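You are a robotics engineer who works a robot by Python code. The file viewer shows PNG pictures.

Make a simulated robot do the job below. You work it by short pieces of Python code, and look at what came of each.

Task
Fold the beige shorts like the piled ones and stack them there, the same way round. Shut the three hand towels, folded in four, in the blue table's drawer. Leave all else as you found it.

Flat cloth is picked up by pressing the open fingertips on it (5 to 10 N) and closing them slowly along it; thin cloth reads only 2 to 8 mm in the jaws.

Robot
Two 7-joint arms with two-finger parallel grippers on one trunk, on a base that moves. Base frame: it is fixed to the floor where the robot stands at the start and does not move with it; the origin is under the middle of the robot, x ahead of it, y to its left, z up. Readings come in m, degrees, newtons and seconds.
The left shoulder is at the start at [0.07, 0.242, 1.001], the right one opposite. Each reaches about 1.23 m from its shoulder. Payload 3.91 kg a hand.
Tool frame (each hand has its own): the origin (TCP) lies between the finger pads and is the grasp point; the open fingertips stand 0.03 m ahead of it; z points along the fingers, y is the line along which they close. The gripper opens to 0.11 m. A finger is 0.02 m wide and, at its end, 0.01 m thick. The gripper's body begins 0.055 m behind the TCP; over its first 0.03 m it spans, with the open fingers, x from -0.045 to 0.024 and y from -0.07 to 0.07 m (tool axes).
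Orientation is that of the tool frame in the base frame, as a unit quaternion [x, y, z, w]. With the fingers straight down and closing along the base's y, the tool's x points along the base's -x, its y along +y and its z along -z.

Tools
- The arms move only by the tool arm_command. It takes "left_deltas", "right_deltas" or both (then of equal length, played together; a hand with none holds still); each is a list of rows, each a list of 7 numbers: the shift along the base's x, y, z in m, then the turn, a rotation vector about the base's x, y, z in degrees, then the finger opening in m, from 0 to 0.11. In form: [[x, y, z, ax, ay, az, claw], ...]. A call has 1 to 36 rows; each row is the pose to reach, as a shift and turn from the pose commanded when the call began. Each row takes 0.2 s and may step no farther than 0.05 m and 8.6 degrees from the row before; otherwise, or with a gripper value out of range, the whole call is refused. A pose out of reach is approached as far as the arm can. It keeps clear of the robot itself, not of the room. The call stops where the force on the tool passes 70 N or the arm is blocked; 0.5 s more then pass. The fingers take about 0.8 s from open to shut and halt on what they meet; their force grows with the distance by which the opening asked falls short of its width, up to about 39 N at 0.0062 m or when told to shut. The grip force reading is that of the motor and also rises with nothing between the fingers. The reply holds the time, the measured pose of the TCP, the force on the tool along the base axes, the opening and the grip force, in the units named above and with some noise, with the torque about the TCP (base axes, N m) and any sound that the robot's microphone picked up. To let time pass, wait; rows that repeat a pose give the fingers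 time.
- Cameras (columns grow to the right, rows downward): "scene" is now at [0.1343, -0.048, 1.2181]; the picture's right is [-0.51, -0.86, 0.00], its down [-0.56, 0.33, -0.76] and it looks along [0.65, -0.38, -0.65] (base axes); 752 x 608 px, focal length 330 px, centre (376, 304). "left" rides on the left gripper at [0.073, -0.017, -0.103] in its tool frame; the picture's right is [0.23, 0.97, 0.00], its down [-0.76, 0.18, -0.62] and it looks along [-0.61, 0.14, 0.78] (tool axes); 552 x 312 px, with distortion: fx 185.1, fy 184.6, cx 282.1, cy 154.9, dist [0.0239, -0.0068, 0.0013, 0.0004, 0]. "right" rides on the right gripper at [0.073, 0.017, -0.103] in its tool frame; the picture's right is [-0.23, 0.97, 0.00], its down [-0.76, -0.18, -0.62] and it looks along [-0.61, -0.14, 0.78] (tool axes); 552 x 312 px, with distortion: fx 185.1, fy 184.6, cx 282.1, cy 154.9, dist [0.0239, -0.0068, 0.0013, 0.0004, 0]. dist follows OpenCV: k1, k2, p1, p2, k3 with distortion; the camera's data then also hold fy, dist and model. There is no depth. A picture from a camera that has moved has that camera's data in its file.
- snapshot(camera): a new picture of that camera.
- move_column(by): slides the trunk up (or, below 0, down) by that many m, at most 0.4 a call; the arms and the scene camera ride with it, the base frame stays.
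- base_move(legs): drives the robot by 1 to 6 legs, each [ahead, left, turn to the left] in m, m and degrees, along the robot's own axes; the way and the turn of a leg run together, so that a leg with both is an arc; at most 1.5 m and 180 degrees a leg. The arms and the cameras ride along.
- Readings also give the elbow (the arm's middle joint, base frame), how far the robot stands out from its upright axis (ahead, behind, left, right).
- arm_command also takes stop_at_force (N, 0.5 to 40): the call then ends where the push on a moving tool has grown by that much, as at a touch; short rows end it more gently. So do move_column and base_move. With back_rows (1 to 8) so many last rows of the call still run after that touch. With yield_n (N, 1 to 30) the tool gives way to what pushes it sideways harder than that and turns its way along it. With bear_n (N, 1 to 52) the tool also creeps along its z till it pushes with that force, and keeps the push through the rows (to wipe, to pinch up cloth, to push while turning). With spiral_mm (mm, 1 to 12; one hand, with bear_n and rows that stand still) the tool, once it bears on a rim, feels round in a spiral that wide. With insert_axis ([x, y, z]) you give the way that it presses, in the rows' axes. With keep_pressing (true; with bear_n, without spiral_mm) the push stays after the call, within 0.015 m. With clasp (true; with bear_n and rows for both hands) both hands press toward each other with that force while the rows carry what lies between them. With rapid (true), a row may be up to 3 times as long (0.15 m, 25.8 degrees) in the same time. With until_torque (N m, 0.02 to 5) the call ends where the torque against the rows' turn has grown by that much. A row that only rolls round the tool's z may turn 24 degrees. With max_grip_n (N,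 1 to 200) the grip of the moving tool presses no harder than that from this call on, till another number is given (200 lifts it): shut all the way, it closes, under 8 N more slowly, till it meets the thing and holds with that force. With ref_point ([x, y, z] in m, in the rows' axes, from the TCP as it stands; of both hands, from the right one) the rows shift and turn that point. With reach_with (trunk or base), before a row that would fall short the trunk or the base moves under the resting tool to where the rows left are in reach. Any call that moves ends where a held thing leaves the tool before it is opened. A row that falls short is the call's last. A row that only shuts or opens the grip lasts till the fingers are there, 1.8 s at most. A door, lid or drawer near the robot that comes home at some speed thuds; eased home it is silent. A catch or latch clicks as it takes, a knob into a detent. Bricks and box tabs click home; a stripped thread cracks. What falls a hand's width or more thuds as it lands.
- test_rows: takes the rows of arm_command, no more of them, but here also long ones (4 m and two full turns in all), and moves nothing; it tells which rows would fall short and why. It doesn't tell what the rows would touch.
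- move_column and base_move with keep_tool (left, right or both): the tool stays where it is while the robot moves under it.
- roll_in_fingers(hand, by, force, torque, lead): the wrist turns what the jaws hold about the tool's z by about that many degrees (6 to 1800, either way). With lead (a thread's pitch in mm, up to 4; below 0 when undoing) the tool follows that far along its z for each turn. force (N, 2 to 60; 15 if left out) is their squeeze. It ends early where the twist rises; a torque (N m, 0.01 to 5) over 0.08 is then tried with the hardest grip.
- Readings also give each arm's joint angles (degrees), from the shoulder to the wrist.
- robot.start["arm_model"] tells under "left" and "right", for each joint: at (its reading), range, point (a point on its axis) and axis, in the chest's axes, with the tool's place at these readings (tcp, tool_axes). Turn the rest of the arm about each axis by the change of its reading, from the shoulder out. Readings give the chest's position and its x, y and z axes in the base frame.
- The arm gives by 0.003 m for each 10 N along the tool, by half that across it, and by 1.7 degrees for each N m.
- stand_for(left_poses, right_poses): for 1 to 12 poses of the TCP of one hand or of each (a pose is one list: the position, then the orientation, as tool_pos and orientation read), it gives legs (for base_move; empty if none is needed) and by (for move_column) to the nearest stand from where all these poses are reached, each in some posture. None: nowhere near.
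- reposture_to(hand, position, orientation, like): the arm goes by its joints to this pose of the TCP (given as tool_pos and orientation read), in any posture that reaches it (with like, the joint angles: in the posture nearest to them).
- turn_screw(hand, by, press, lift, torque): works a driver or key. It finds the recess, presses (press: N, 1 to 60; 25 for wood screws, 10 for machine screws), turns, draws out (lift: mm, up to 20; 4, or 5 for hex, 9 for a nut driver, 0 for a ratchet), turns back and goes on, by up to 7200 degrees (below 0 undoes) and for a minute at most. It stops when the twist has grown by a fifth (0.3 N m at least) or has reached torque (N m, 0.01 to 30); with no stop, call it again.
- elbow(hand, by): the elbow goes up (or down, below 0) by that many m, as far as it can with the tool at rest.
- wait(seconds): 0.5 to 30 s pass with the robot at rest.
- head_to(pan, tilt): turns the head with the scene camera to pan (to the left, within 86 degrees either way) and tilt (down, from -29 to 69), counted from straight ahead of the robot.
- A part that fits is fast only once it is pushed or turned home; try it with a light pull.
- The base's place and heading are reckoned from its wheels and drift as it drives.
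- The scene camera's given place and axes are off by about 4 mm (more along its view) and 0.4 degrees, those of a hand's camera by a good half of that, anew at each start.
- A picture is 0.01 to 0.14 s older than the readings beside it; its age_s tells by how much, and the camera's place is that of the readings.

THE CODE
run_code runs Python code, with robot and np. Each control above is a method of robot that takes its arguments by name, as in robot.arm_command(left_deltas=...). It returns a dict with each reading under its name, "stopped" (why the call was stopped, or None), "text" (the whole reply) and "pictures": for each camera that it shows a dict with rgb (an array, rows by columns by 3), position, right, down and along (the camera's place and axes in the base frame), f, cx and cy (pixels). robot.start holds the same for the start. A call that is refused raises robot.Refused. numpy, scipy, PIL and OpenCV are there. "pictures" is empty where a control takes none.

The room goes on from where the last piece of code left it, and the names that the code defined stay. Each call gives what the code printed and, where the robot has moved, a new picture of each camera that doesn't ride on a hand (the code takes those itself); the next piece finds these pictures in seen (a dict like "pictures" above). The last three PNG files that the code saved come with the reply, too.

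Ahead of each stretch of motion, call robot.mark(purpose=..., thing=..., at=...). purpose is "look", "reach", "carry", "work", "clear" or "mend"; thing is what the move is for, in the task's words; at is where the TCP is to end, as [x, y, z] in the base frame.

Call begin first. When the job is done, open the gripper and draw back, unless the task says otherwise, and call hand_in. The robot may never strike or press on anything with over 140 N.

Request:
begin()

```text
The code runs in /workdir/runs/start0.
time: 0.0
left_tool_pos: [0.8649, -0.0361, 0.9313]
left_orientation: [0.0, 1.0, 0.0, -0.001]
left_contact_force: [0.0, 0.0, 0.0]
left_ft_torque: [0.0, 0.0, 0.0]
left_grip_width: 0.11
left_finger_force: 0.1
left_joint angles: [96.3, 19.3, -85.5, 80.5, -85.4, 97.1, -118.2]
left_elbow: [0.589, 0.386, 1.061]
right_tool_pos: [0.5397, -0.5063, 0.8899]
right_orientation: [0.0, 1.0, 0.0, -0.001]
right_contact_force: [0.0, 0.0, 0.0]
right_ft_torque: [0.0, 0.0, 0.0]
right_grip_width: 0.11
right_finger_force: 0.1
right_joint angles: [-0.2, 105.6, 1.7, 126.5, -76.8, 81.7, -144.2]
right_elbow: [0.108, -0.763, 1.148]
trunk travel left (down, up): [-0.446, 0.494]
robot x, y, heading: [-0.0008, -0.0027, -0.0]
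stands out: [0.92, 0.27, 0.47, 0.86]
chest position: [0.0085, -0.0037, 1.0006]
chest axes: [[1.0, 0.0001, -0.0085], [-0.0001, 1.0, 0.0037], [0.0085, -0.0037, 1.0]]
head pan, tilt: [-30.5, 40.3]
at 0 s; pictures: scene
```

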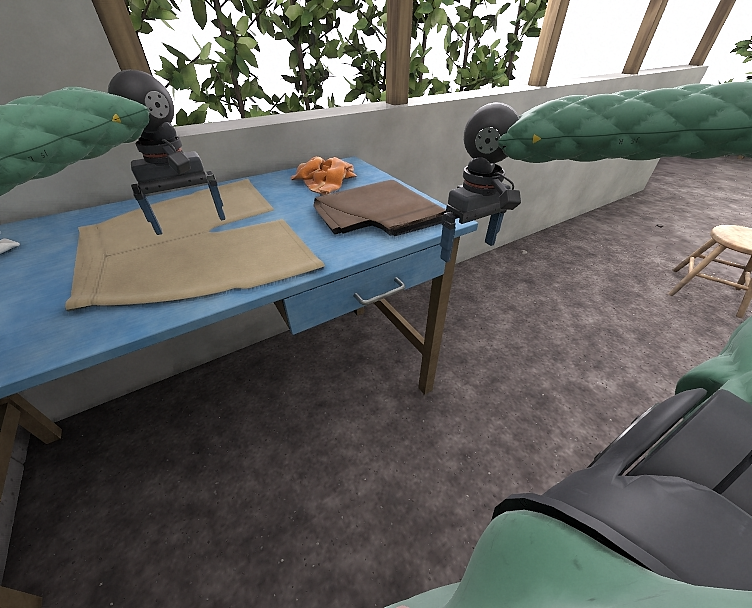

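```python
from PIL import Image
import cv2, json
print(robot.start.keys())
print(robot.start['text'] if 'text' in robot.start else '')
print(robot.start['arm_model'])
def save(p,name,scale=1):
    im=Image.fromarray(p['rgb'])
    if scale!=1: im=im.resize((int(im.width*scale),int(im.height*scale)),Image.LANCZOS)
    im.save(name)
P={}
for c in ['scene','left','right']:
    r=robot.snapshot(camera=c)
    p=r['pictures'][c]; P[c]=p
    print(c,{k:v for k,v in p.items() if k!='rgb'})
    save(p,c+'.png',2)
```

```text
dict_keys(['stopped', 'text', 'time', 'left_tool_pos', 'left_orientation', 'left_contact_force', 'left_ft_torque', 'left_grip_width', 'left_finger_force', 'left_joint angles', 'left_elbow', 'right_tool_pos', 'right_orientation', 'right_contact_force', 'right_ft_torque', 'right_grip_width', 'right_finger_force', 'right_joint angles', 'right_elbow', 'trunk travel left (down, up)', 'robot x, y, heading', 'stands out', 'chest position', 'chest axes', 'head pan, tilt', 'pictures', 'arm_model'])
time: 0.0
left_tool_pos: [0.8649, -0.0361, 0.9313]
left_orientation: [0.0, 1.0, 0.0, -0.001]
left_contact_force: [0.0, 0.0, 0.0]
left_ft_torque: [0.0, 0.0, 0.0]
left_grip_width: 0.11
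left_finger_force: 0.1
left_joint angles: [96.3, 19.3, -85.5, 80.5, -85.4, 97.1, -118.2]
left_elbow: [0.589, 0.386, 1.061]
right_tool_pos: [0.5397, -0.5063, 0.8899]
right_orientation: [0.0, 1.0, 0.0, -0.001]
right_contact_force: [0.0, 0.0, 0.0]
right_ft_torque: [0.0, 0.0, 0.0]
right_grip_width: 0.11
right_finger_force: 0.1
right_joint angles: [-0.2, 105.6, 1.7, 126.5, -76.8, 81.7, -144.2]
right_elbow: [0.108, -0.763, 1.148]
trunk travel left (down, up): [-0.446, 0.494]
robot x, y, heading: [-0.0008, -0.0027, -0.0]
stands out: [0.92, 0.27, 0.47, 0.86]
chest position: [0.0085, -0.0037, 1.0006]
chest axes: [[1.0, 0.0001, -0.0085], [-0.0001, 1.0, 0.0037], [0.0085, -0.0037, 1.0]]
head pan, tilt: [-30.5, 40.3]
{'left': {'at': [96.28, 19.28, -85.46, 80.51, -85.45, 97.14, -118.23], 'range': [[-66.0, 170.0], [-23.0, 147.0], [-147.0, 147.0], [2.0, 144.0], [-164.0, 164.0], [-115.0, 115.0], [-172.0, 172.0]], 'point': [[0.0615, 0.1596, 0.0007], [0.0615, 0.2462, 0.0004], [0.2136, 0.2998, 0.0182], [0.5802, 0.3901, 0.0644], [0.6873, 0.2685, 0.0896], [0.846, -0.0279, 0.1362], [0.8469, -0.0283, 0.0812]], 'axis': [[0.0, -1.0, 0.0037], [-0.1179, 0.0037, 0.993], [-0.9373, -0.3306, -0.11], [0.1435, -0.0784, -0.9865], [-0.4677, 0.8732, -0.1374], [0.8808, 0.4734, 0.01], [-0.015, 0.0068, 0.9999]], 'slides': [False, False, False, False, False, False, False], 'tcp': [0.8489, -0.0292, -0.0537], 'tool_axes': [[-0.9999, -0.0004, -0.015], [-0.0003, 1.0, -0.0069], [0.015, -0.0068, -0.9999]]}, 'right': {'at': [-0.18, 105.63, 1.73, 126.48, -76.83, 81.75, -144.2], 'range': [[-66.0, 170.0], [-23.0, 147.0], [-147.0, 147.0], [2.0, 144.0], [-164.0, 164.0], [-115.0, 115.0], [-172.0, 172.0]], 'point': [[0.0615, -0.1522, 0.0018], [0.0615, -0.2388, 0.0021], [0.0612, -0.3949, 0.0464], [0.0978, -0.7587, 0.1511], [0.2483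, -0.6949, 0.1385], [0.5214, -0.4985, 0.0928], [0.5223, -0.4988, 0.0378]], 'axis': [[0.0, -1.0, 0.0037], [-1.0, 0.0, -0.0053], [-0.0015, -0.962, 0.273], [-0.0354, 0.2729, 0.9614], [0.8045, 0.5785, -0.1346], [-0.5854, 0.8106, -0.0146], [0.0159, -0.0065, -0.9999]], 'slides': [False, False, False, False, False, False, False], 'tcp': [0.5244, -0.4997, -0.0972], 'tool_axes': [[-0.9999, -0.0007, -0.0159], [-0.0006, 1.0, -0.0065], [0.0159, -0.0065, -0.9999]]}}
scene {'position': array([ 0.1343, -0.048 ,  1.2181]), 'right': array([-0.5069, -0.862 ,  0.0011]), 'down': array([-0.5643,  0.3308, -0.7564]), 'along': array([ 0.6516, -0.3841, -0.6541]), 'f': 329.5, 'cx': 376.0, 'cy': 304.0, 'age_s': 0.036}
left {'position': array([ 0.7921, -0.0528,  1.0348]), 'right': array([-2.285e-01,  9.735e-01,  5.000e-04]), 'down': array([0.7624, 0.1786, 0.622 ]), 'along': array([ 0.6055,  0.1425, -0.783 ]), 'f': 185.1, 'cx': 282.1, 'cy': 154.9, 'fy': 184.6, 'dist': array([ 0.0239, -0.0068,  0.0013,  0.0004,  0.    ]), 'model': 'radial', 'age_s': 0.039}
right {'position': array([ 0.4675, -0.4894,  0.9924]), 'right': array([2.257e-01, 9.742e-01, 4.000e-04]), 'down': array([ 0.7623, -0.1769,  0.6226]), 'along': array([ 0.6066, -0.1402, -0.7826]), 'f': 185.1, 'cx': 282.1, 'cy': 154.9, 'fy': 184.6, 'dist': array([ 0.0239, -0.0068,  0.0013,  0.0004,  0.    ]), 'model': 'radial', 'age_s': 0.037}
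at 0 s; pictures: scene.png, left.png, right.png
```

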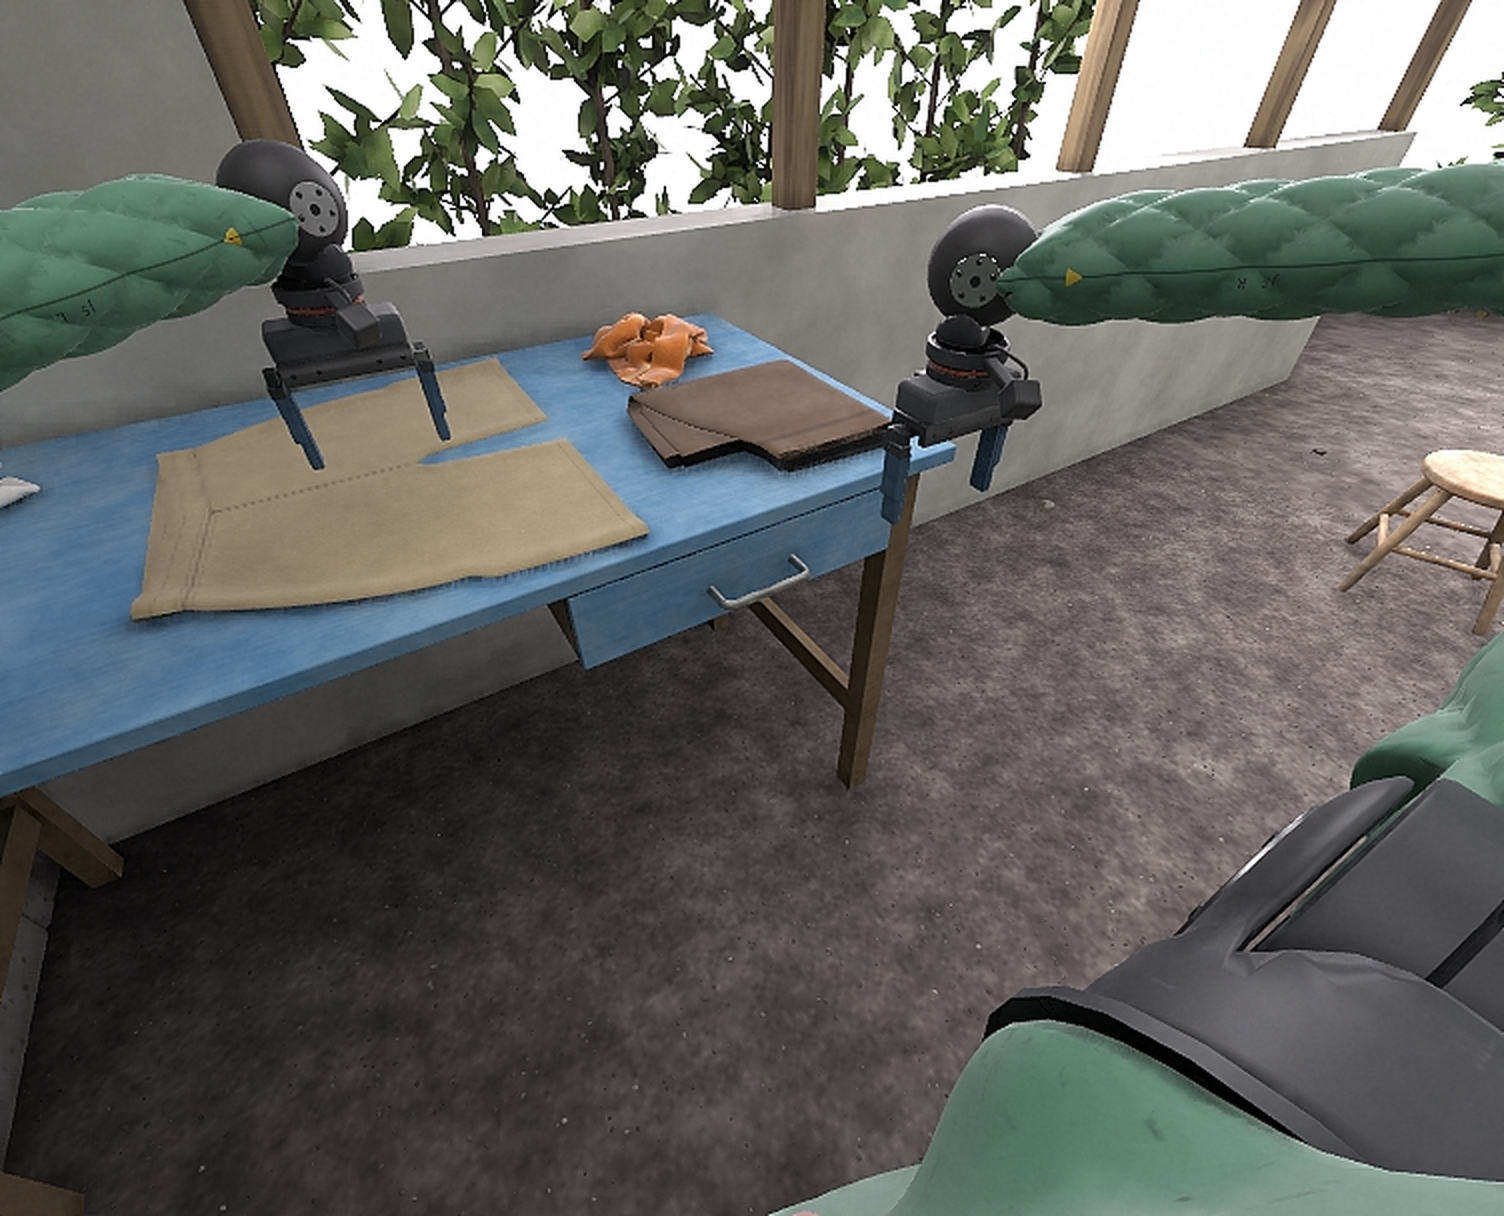

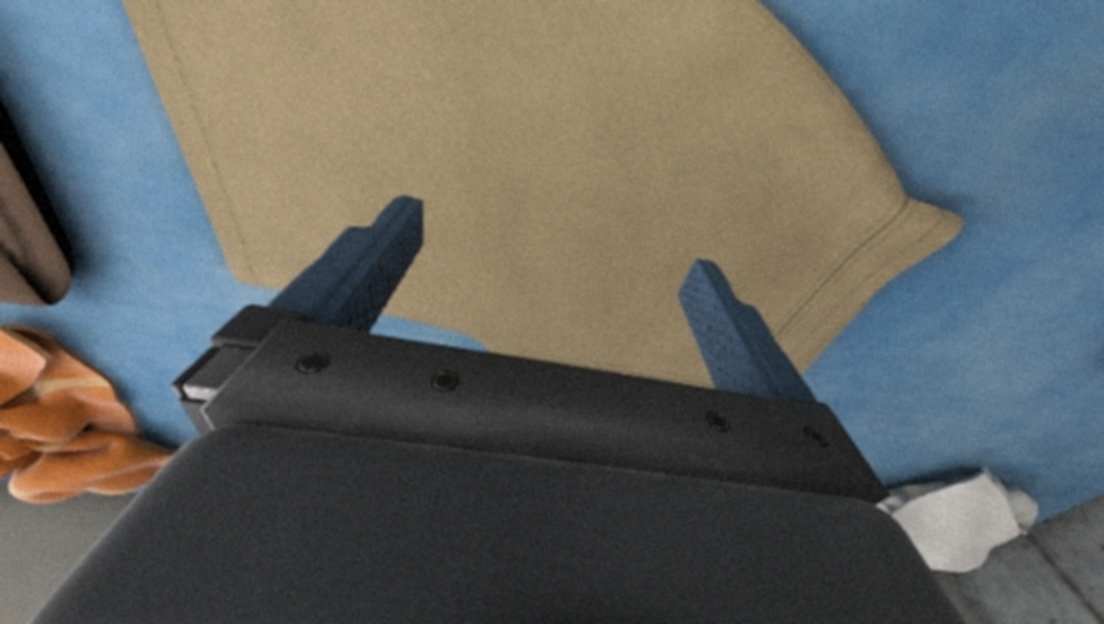

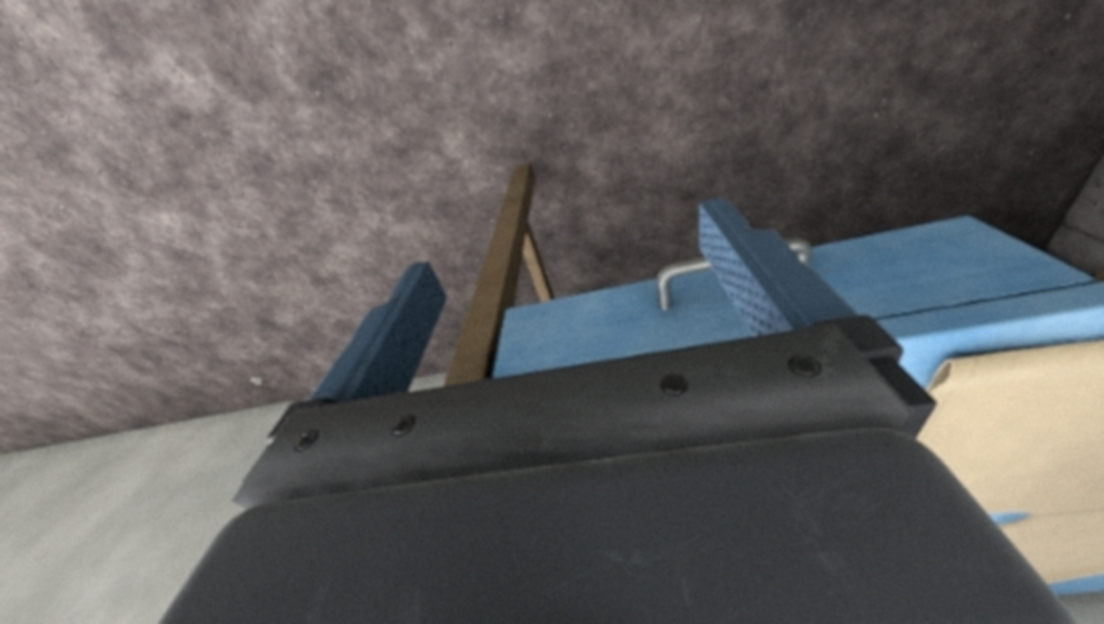

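```python
S0=P['scene']; L0=P['left']; R0=P['right']
robot.mark(purpose='look',thing='hand towels',at=[0.865,-0.036,0.931])
r=robot.head_to(pan=15,tilt=35)
print(r['text'])
S1=robot.snapshot(camera='scene')['pictures']['scene']
save(S1,'scene.png',2)
```

```text
time: 1.5
left_tool_pos: [0.8647, -0.0361, 0.9314]
left_orientation: [0.0, 1.0, 0.001, -0.002]
left_contact_force: [-0.2, 0.0, -0.2]
left_ft_torque: [-0.01, -0.04, 0.0]
left_grip_width: 0.11
left_finger_force: 0.1
left_joint angles: [96.3, 19.3, -85.5, 80.5, -85.4, 97.2, -118.2]
left_elbow: [0.589, 0.386, 1.062]
right_tool_pos: [0.5397, -0.5058, 0.8901]
right_orientation: [-0.001, 1.0, 0.001, -0.001]
right_contact_force: [0.0, -0.1, 0.2]
right_ft_torque: [0.0, 0.0, 0.0]
right_grip_width: 0.11
right_finger_force: 0.2
right_joint angles: [-0.3, 105.6, 1.9, 126.5, -76.8, 81.8, -144.2]
right_elbow: [0.108, -0.763, 1.148]
trunk travel left (down, up): [-0.446, 0.494]
robot x, y, heading: [-0.0008, -0.0027, -0.0]
stands out: [0.92, 0.27, 0.47, 0.86]
chest position: [0.0085, -0.0037, 1.0006]
chest axes: [[1.0, 0.0001, -0.0085], [-0.0001, 1.0, 0.0037], [0.0085, -0.0037, 1.0]]
head pan, tilt: [15.0, 35.1]
at 2 s; pictures: scene, scene.png
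```

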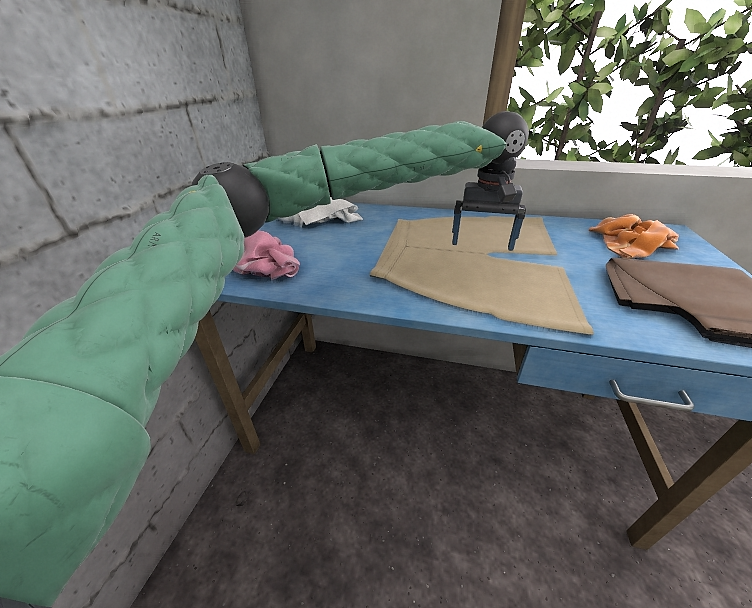

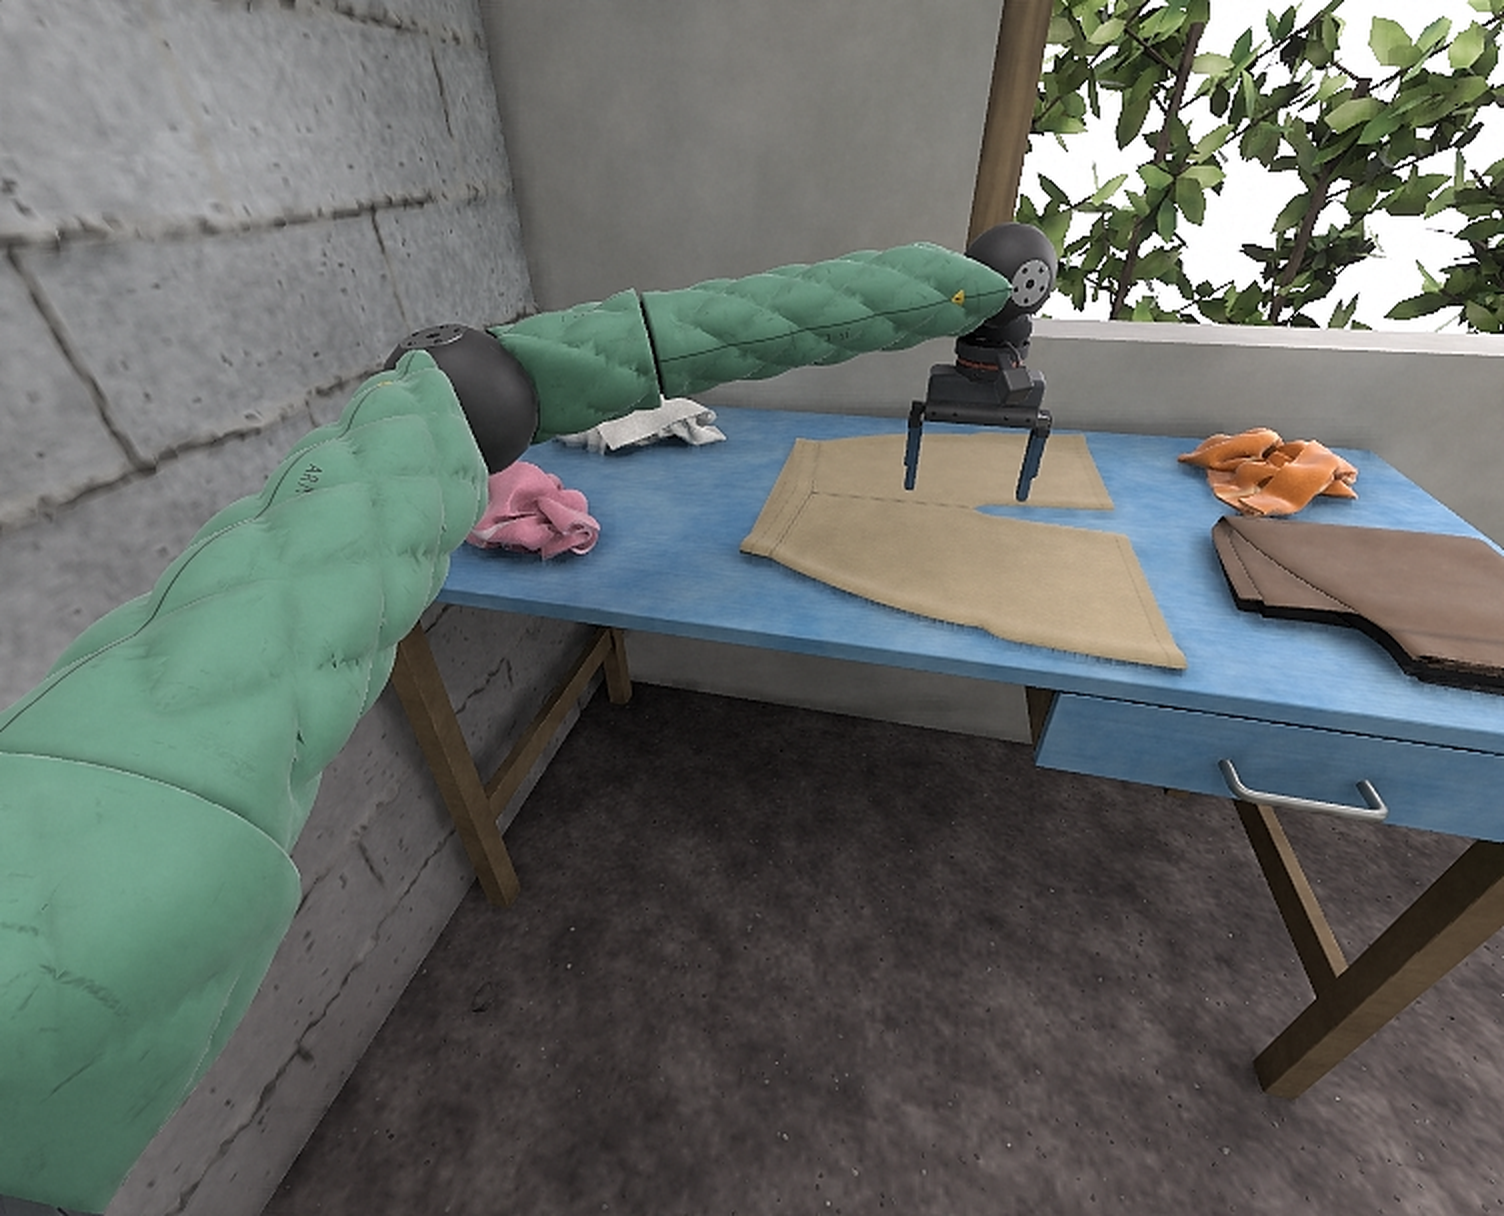

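```python
def ray(p,u,v):
    if 'dist' in p and p.get('dist') is not None:
        K=np.array([[p['f'],0,p['cx']],[0,p['fy'],p['cy']],[0,0,1]])
        x,y=cv2.undistortPoints(np.array([[[u,v]]],float),K,np.array(p['dist'],float))[0,0]
    else:
        x=(u-p['cx'])/p['f']; y=(v-p['cy'])/p['f']
    d=np.array(p['along'])+x*np.array(p['right'])+y*np.array(p['down'])
    return np.array(p['position'],float),d/np.linalg.norm(d)
def onz(p,u,v,z):
    o,d=ray(p,u,v); return o+d*(z-o[2])/d[2]
def onx(p,u,v,x):
    o,d=ray(p,u,v); return o+d*(x-o[0])/d[0]
def tri(*obs):
    A=np.zeros((3,3));b=np.zeros(3);rs=[]
    for p,u,v in obs:
        o,d=ray(p,u,v);M=np.eye(3)-np.outer(d,d);A+=M;b+=M@o;rs.append((o,M))
    X=np.linalg.solve(A,b)
    return X.round(4),[round(float(np.linalg.norm(M@(X-o))),4) for o,M in rs]
def proj(p,X):
    X=np.asarray(X,float)-np.array(p['position'])
    z=X@np.array(p['along']);x=X@np.array(p['right'])/z;y=X@np.array(p['down'])/z
    if 'dist' in p and p.get('dist') is not None:
        k1,k2,p1,p2,k3=p['dist'];r2=x*x+y*y;c=1+k1*r2+k2*r2**2+k3*r2**3
        bad=r2>4.5
        x,y=x*c+2*p1*x*y+p2*(r2+2*x*x),y*c+p1*(r2+2*y*y)+2*p2*x*y
        x=np.where(bad,1e3,x)
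        u=p['cx']+p['f']*x; v=p['cy']+p['fy']*y
    else:
        u=p['cx']+p['f']*x; v=p['cy']+p['f']*y
    u=np.where(z>0,u,-1e4)
    return np.stack([u,v],-1)
def ortho(p,z,xr=(0.5,1.35),yr=(-0.85,0.85),res=0.00125,name=None,grid=0.1):
    xs=np.arange(xr[1],xr[0],-res);ys=np.arange(yr[1],yr[0],-res)
    X,Y=np.meshgrid(xs,ys,indexing='ij')
    uv=proj(p,np.stack([X,Y,np.full_like(X,z)],-1)).astype(np.float32)
    im=cv2.remap(p['rgb'],uv[...,0],uv[...,1],cv2.INTER_CUBIC)
    raw=im.copy()
    if grid:
        ov=im.copy()
        for gx in np.arange(np.ceil(xr[0]/grid)*grid,xr[1],grid):
            i=int(round((xr[1]-gx)/res));cv2.line(ov,(0,i),(im.shape[1],i),(255,255,0),1)
        for gy in np.arange(np.ceil(yr[0]/grid)*grid,yr[1],grid):
            j=int(round((yr[1]-gy)/res));cv2.line(ov,(j,0),(j,im.shape[0]),(255,255,0),1)
        im=cv2.addWeighted(ov,0.3,im,0.7,0)
        for gx in np.arange(np.ceil(xr[0]/grid)*grid,xr[1],grid):
            i=int(round((xr[1]-gx)/res));cv2.putText(im,'%.2f'%gx,(2,i-2),0,0.45,(255,0,0),1)
        for gy in np.arange(np.ceil(yr[0]/grid)*grid,yr[1],grid):
            j=int(round((yr[1]-gy)/res));cv2.putText(im,'%.2f'%gy,(j+2,12),0,0.45,(255,0,0),1)
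    if name: Image.fromarray(im).save(name)
    return raw
def crop(p,box,name,s=4):
    Image.fromarray(p['rgb']).crop(box).resize(((box[2]-box[0])*s,(box[3]-box[1])*s),Image.LANCZOS).save(name)
# shorts waist near corner, near leg inner hem corner
print(tri((S0,132/2,617/2),(L0,962/2,222/2),(S1,741/2,549/2)))
print(tri((S0,566/2,439/2),(L0,236/2,278/2),(S1,1128/2,535/2)))
print(tri((S0,648/2,532/2),(R0,945/2,362/2),(S1,1186/2,665/2)))
print('drawer ll',tri((S0,586/2,668/2),(R0,968/2,215/2),(S1,1036/2,766/2)))
print('leg foot',onz(S0,850/2,788/2,0),onz(S1,507/2,907/2,0),onz(S1,1285/2,1098/2,0))
crop(S0,(290,150,490,260),'a.png',7)
crop(S1,(580,230,752,360),'b.png',7)
```

```text
(array([0.8367, 0.2218, 0.8044]), [0.0028, 0.0034, 0.002])
(array([ 1.0009, -0.2572,  0.798 ]), [0.0044, 0.0006, 0.0038])
(array([ 0.729 , -0.2618,  0.7995]), [0.004, 0.0009, 0.0048])
drawer ll (array([ 0.6991, -0.1542,  0.6594]), [0.0018, 0.0003, 0.0015])
leg foot [ 0.73176422 -0.64524878  0.        ] [0.70814994 0.67349693 0.        ] [ 0.73958435 -0.67796357  0.        ]
at 2 s; pictures: a.png, b.png
```

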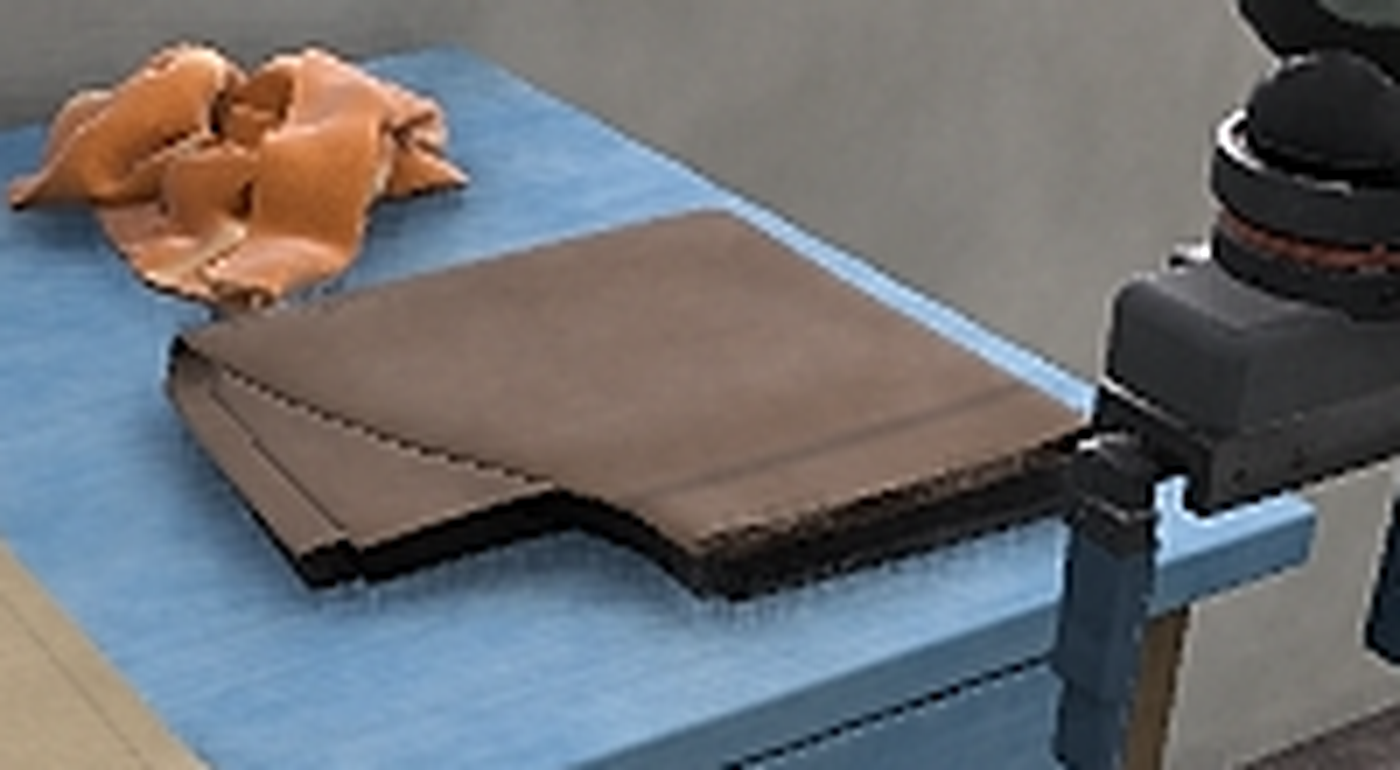

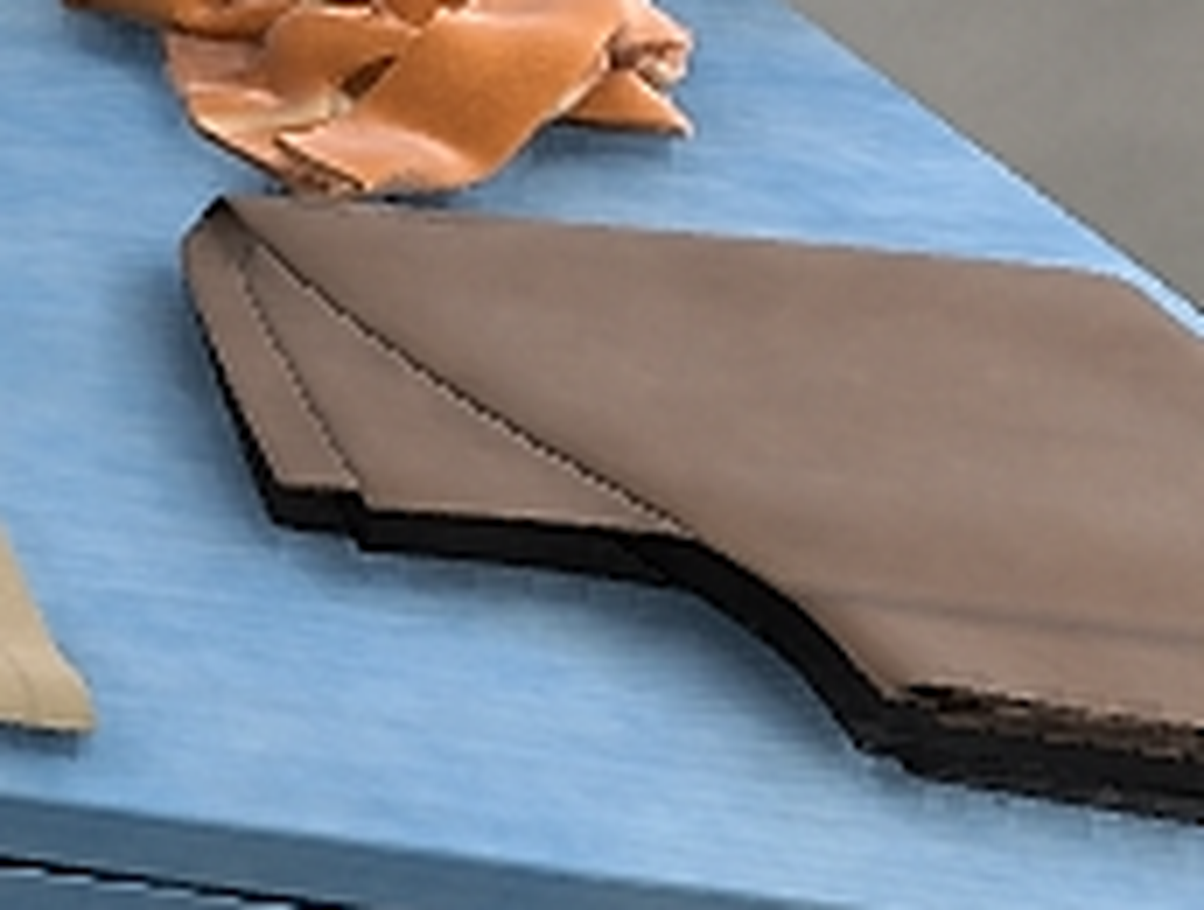

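```python
ortho(S1,0.797,name='a.png')
ortho(S0,0.797,name='b.png')
ortho(S0,0.82,xr=(0.62,1.1),yr=(-0.8,-0.25),res=0.0005,name='c.png',grid=0.05)
```

```text
at 2 s; pictures: a.png, b.png, c.png
```

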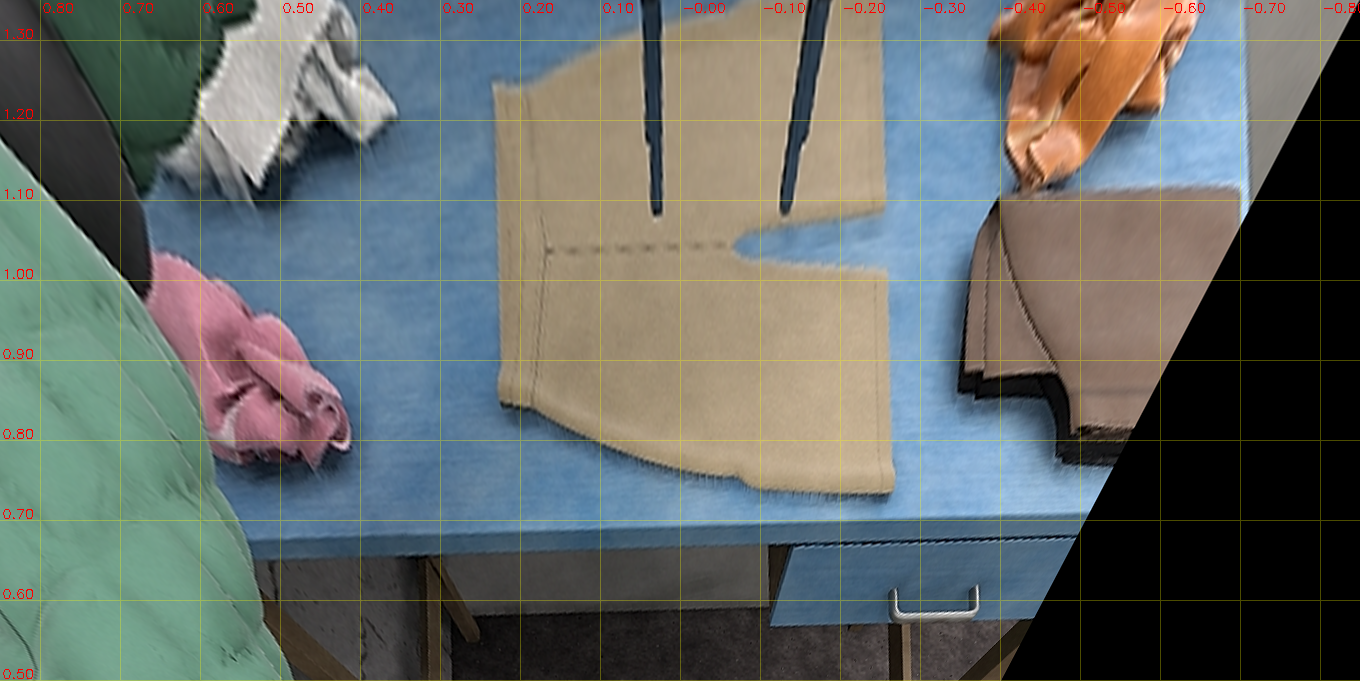

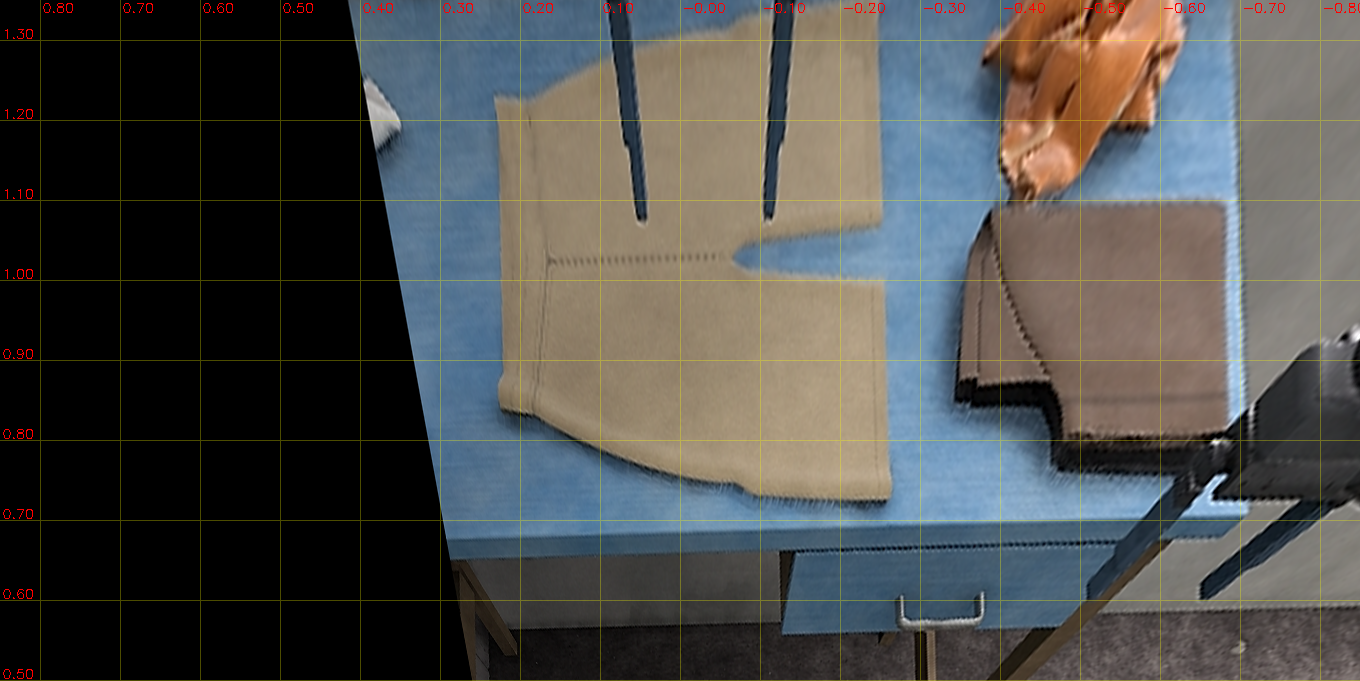

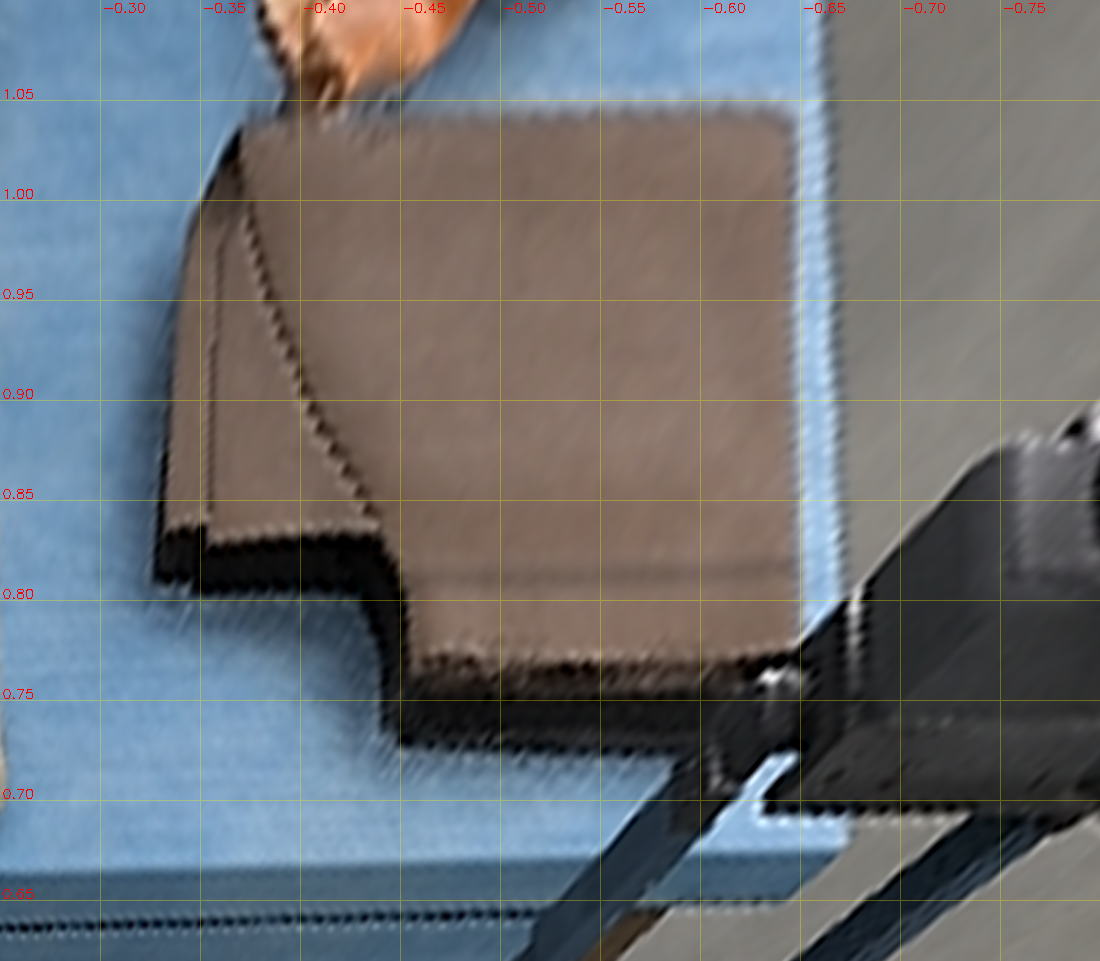

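```python
import time
for uv in [(285,1200),(450,930),(600,700),(640,685),(1020,742)]: print('floor/wall',onz(S1,uv[0]/2,uv[1]/2,0).round(3))
for uv in [(720,408),(1370,450),(440,590),(1504,720)]: print('table',onz(S1,uv[0]/2,uv[1]/2,0.795).round(3))
for uv in [(0,445),(710,315),(955,445),(0,770)]: print('table0',onz(S0,uv[0]/2,uv[1]/2,0.795).round(3))
ortho(S1,0.797,xr=(0.6,1.5),name='a.png')
from scipy.spatial.transform import Rotation as Rot
DOWN=[0,1,0,0]
print(robot.stand_for(left_poses=[[1.21,0.2,0.825]+DOWN,[0.85,0.2,0.83]+DOWN],right_poses=[[1.34,-0.22,0.825]+DOWN,[0.75,-0.23,0.83]+DOWN]))
```

```text
floor/wall [0.238 0.738 0.   ]
floor/wall [0.639 0.753 0.   ]
floor/wall [1.292 0.754 0.   ]
floor/wall [1.374 0.673 0.   ]
floor/wall [ 1.417 -0.324  0.   ]
table [1.366 0.412 0.795]
table [ 1.428 -0.707  0.795]
table [0.673 0.542 0.795]
table [ 0.731 -0.525  0.795]
table0 [1.372 0.42  0.795]
table0 [ 1.379 -0.682  0.795]
table0 [ 0.71  -0.711  0.795]
table0 [0.683 0.294 0.795]
{'stopped': None, 'text': 'legs: [[0.525, -0.225, 0.0]]\nby: 0.3', 'legs': [[0.525, -0.225, 0.0]], 'by': 0.3, 'pictures': {}}
at 2 s; pictures: scene, a.png
```

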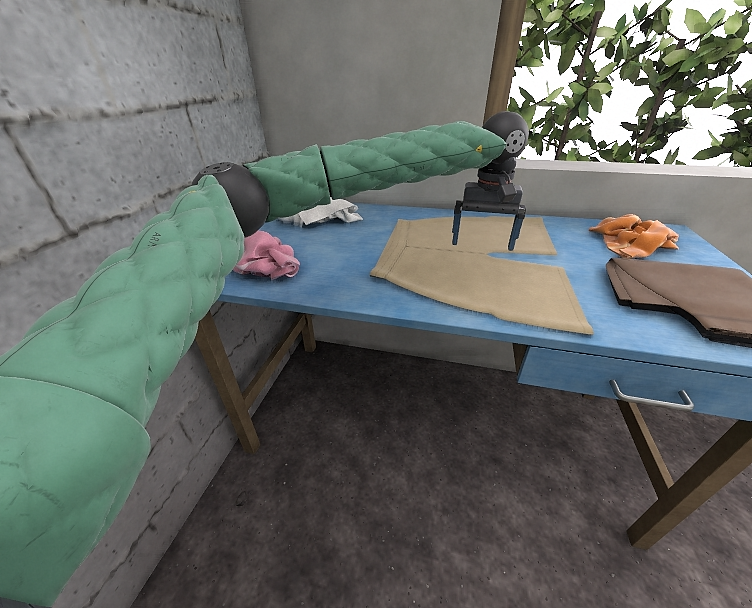

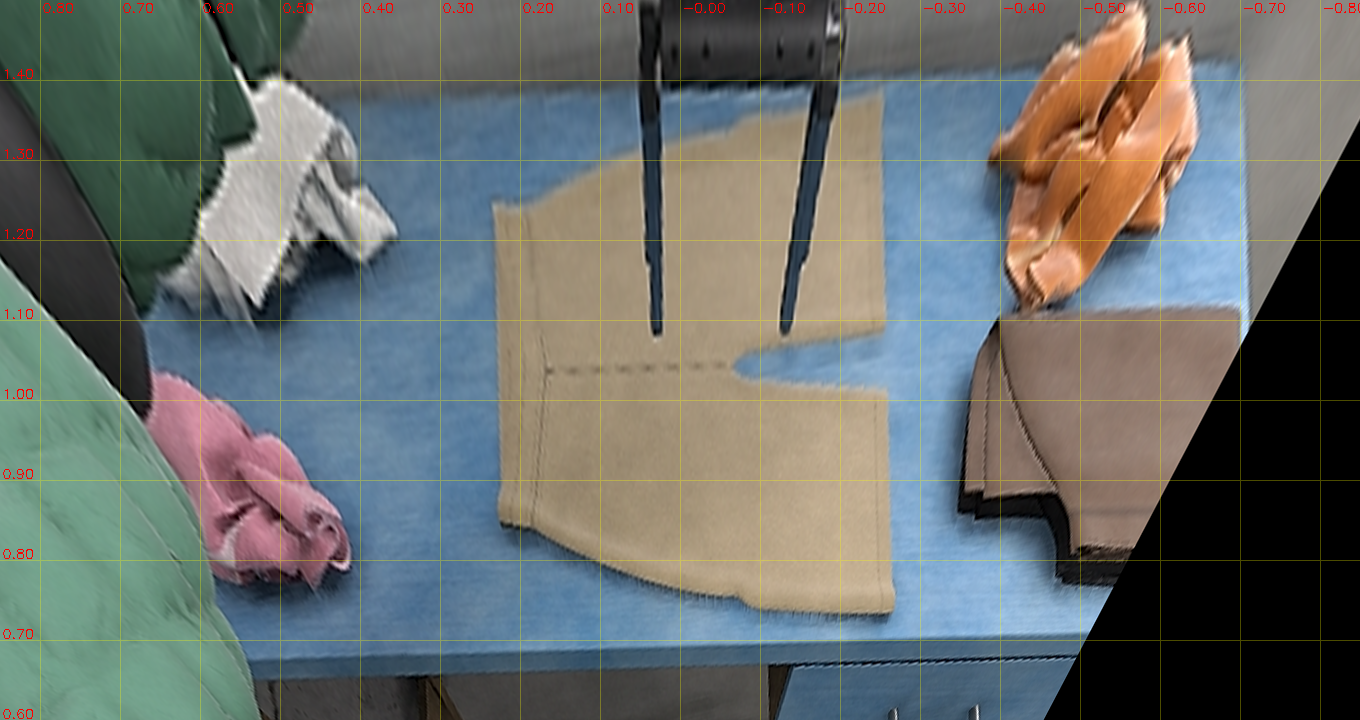

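```python
def show(r,keys=('stopped','left_tool_pos','left_contact_force','left_grip_width','left_elbow','right_tool_pos','right_contact_force','right_grip_width','right_elbow')):
    print({k.replace('_tool_pos','_p').replace('_contact_force','_F').replace('_grip_width','_w'):r.get(k) for k in keys})
def snap(c): return robot.snapshot(camera=c)['pictures'][c]
robot.mark(purpose='reach',thing='beige shorts',at=[1.245,-0.116,1.21])
r=robot.move_column(by=0.28); show(r)
r=robot.base_move(legs=[[0.38,-0.08,0]]); show(r)
r=robot.head_to(pan=0,tilt=52); print(r['text'])
ST=r
S2=snap('scene');L2=snap('left');R2=snap('right')
ortho(S2,0.797,xr=(0.6,1.5),name='a.png')
save(R2,'b.png',2);save(L2,'c.png',2)
```

```text
{'stopped': None, 'left_p': [0.8654, -0.0366, 1.2106], 'left_F': [-0.3, 0.0, 0.0], 'left_w': 0.11, 'left_elbow': [0.589, 0.388, 1.341], 'right_p': [0.5406, -0.5066, 1.1692], 'right_F': [0.0, -0.5, -0.2], 'right_w': 0.11, 'right_elbow': [0.106, -0.764, 1.425]}
{'stopped': None, 'left_p': [1.2377, -0.1135, 1.2114], 'left_F': [0.0, 0.2, 0.0], 'left_w': 0.11, 'left_elbow': [0.96, 0.311, 1.342], 'right_p': [0.914, -0.5842, 1.1698], 'right_F': [0.0, -0.2, 0.1], 'right_w': 0.11, 'right_elbow': [0.48, -0.843, 1.425]}
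time: 10.9
left_tool_pos: [1.2374, -0.1136, 1.2114]
left_orientation: [-0.002, 1.0, 0.001, -0.002]
left_contact_force: [-0.1, 0.3, 0.2]
left_ft_torque: [-0.04, -0.01, 0.0]
left_grip_width: 0.11
left_finger_force: 0.0
left_joint angles: [96.4, 19.5, -85.5, 80.9, -85.3, 97.2, -118.0]
left_elbow: [0.96, 0.31, 1.342]
right_tool_pos: [0.9135, -0.5844, 1.1697]
right_orientation: [-0.002, 1.0, 0.001, -0.001]
right_contact_force: [-0.1, -0.2, -0.1]
right_ft_torque: [0.02, -0.01, -0.01]
right_grip_width: 0.11
right_finger_force: 0.0
right_joint angles: [0.3, 105.4, 1.5, 126.7, -76.9, 82.0, -144.1]
right_elbow: [0.48, -0.843, 1.425]
trunk travel left (down, up): [-0.726, 0.214]
robot x, y, heading: [0.3768, -0.0807, -0.1]
stands out: [0.92, 0.27, 0.47, 0.86]
chest position: [0.3833, -0.0838, 1.2803]
chest axes: [[1.0, 0.0022, -0.0086], [-0.0022, 1.0, 0.0037], [0.0086, -0.0037, 1.0]]
head pan, tilt: [0.0, 52.0]
at 11 s; pictures: scene, a.png, b.png, c.png
```

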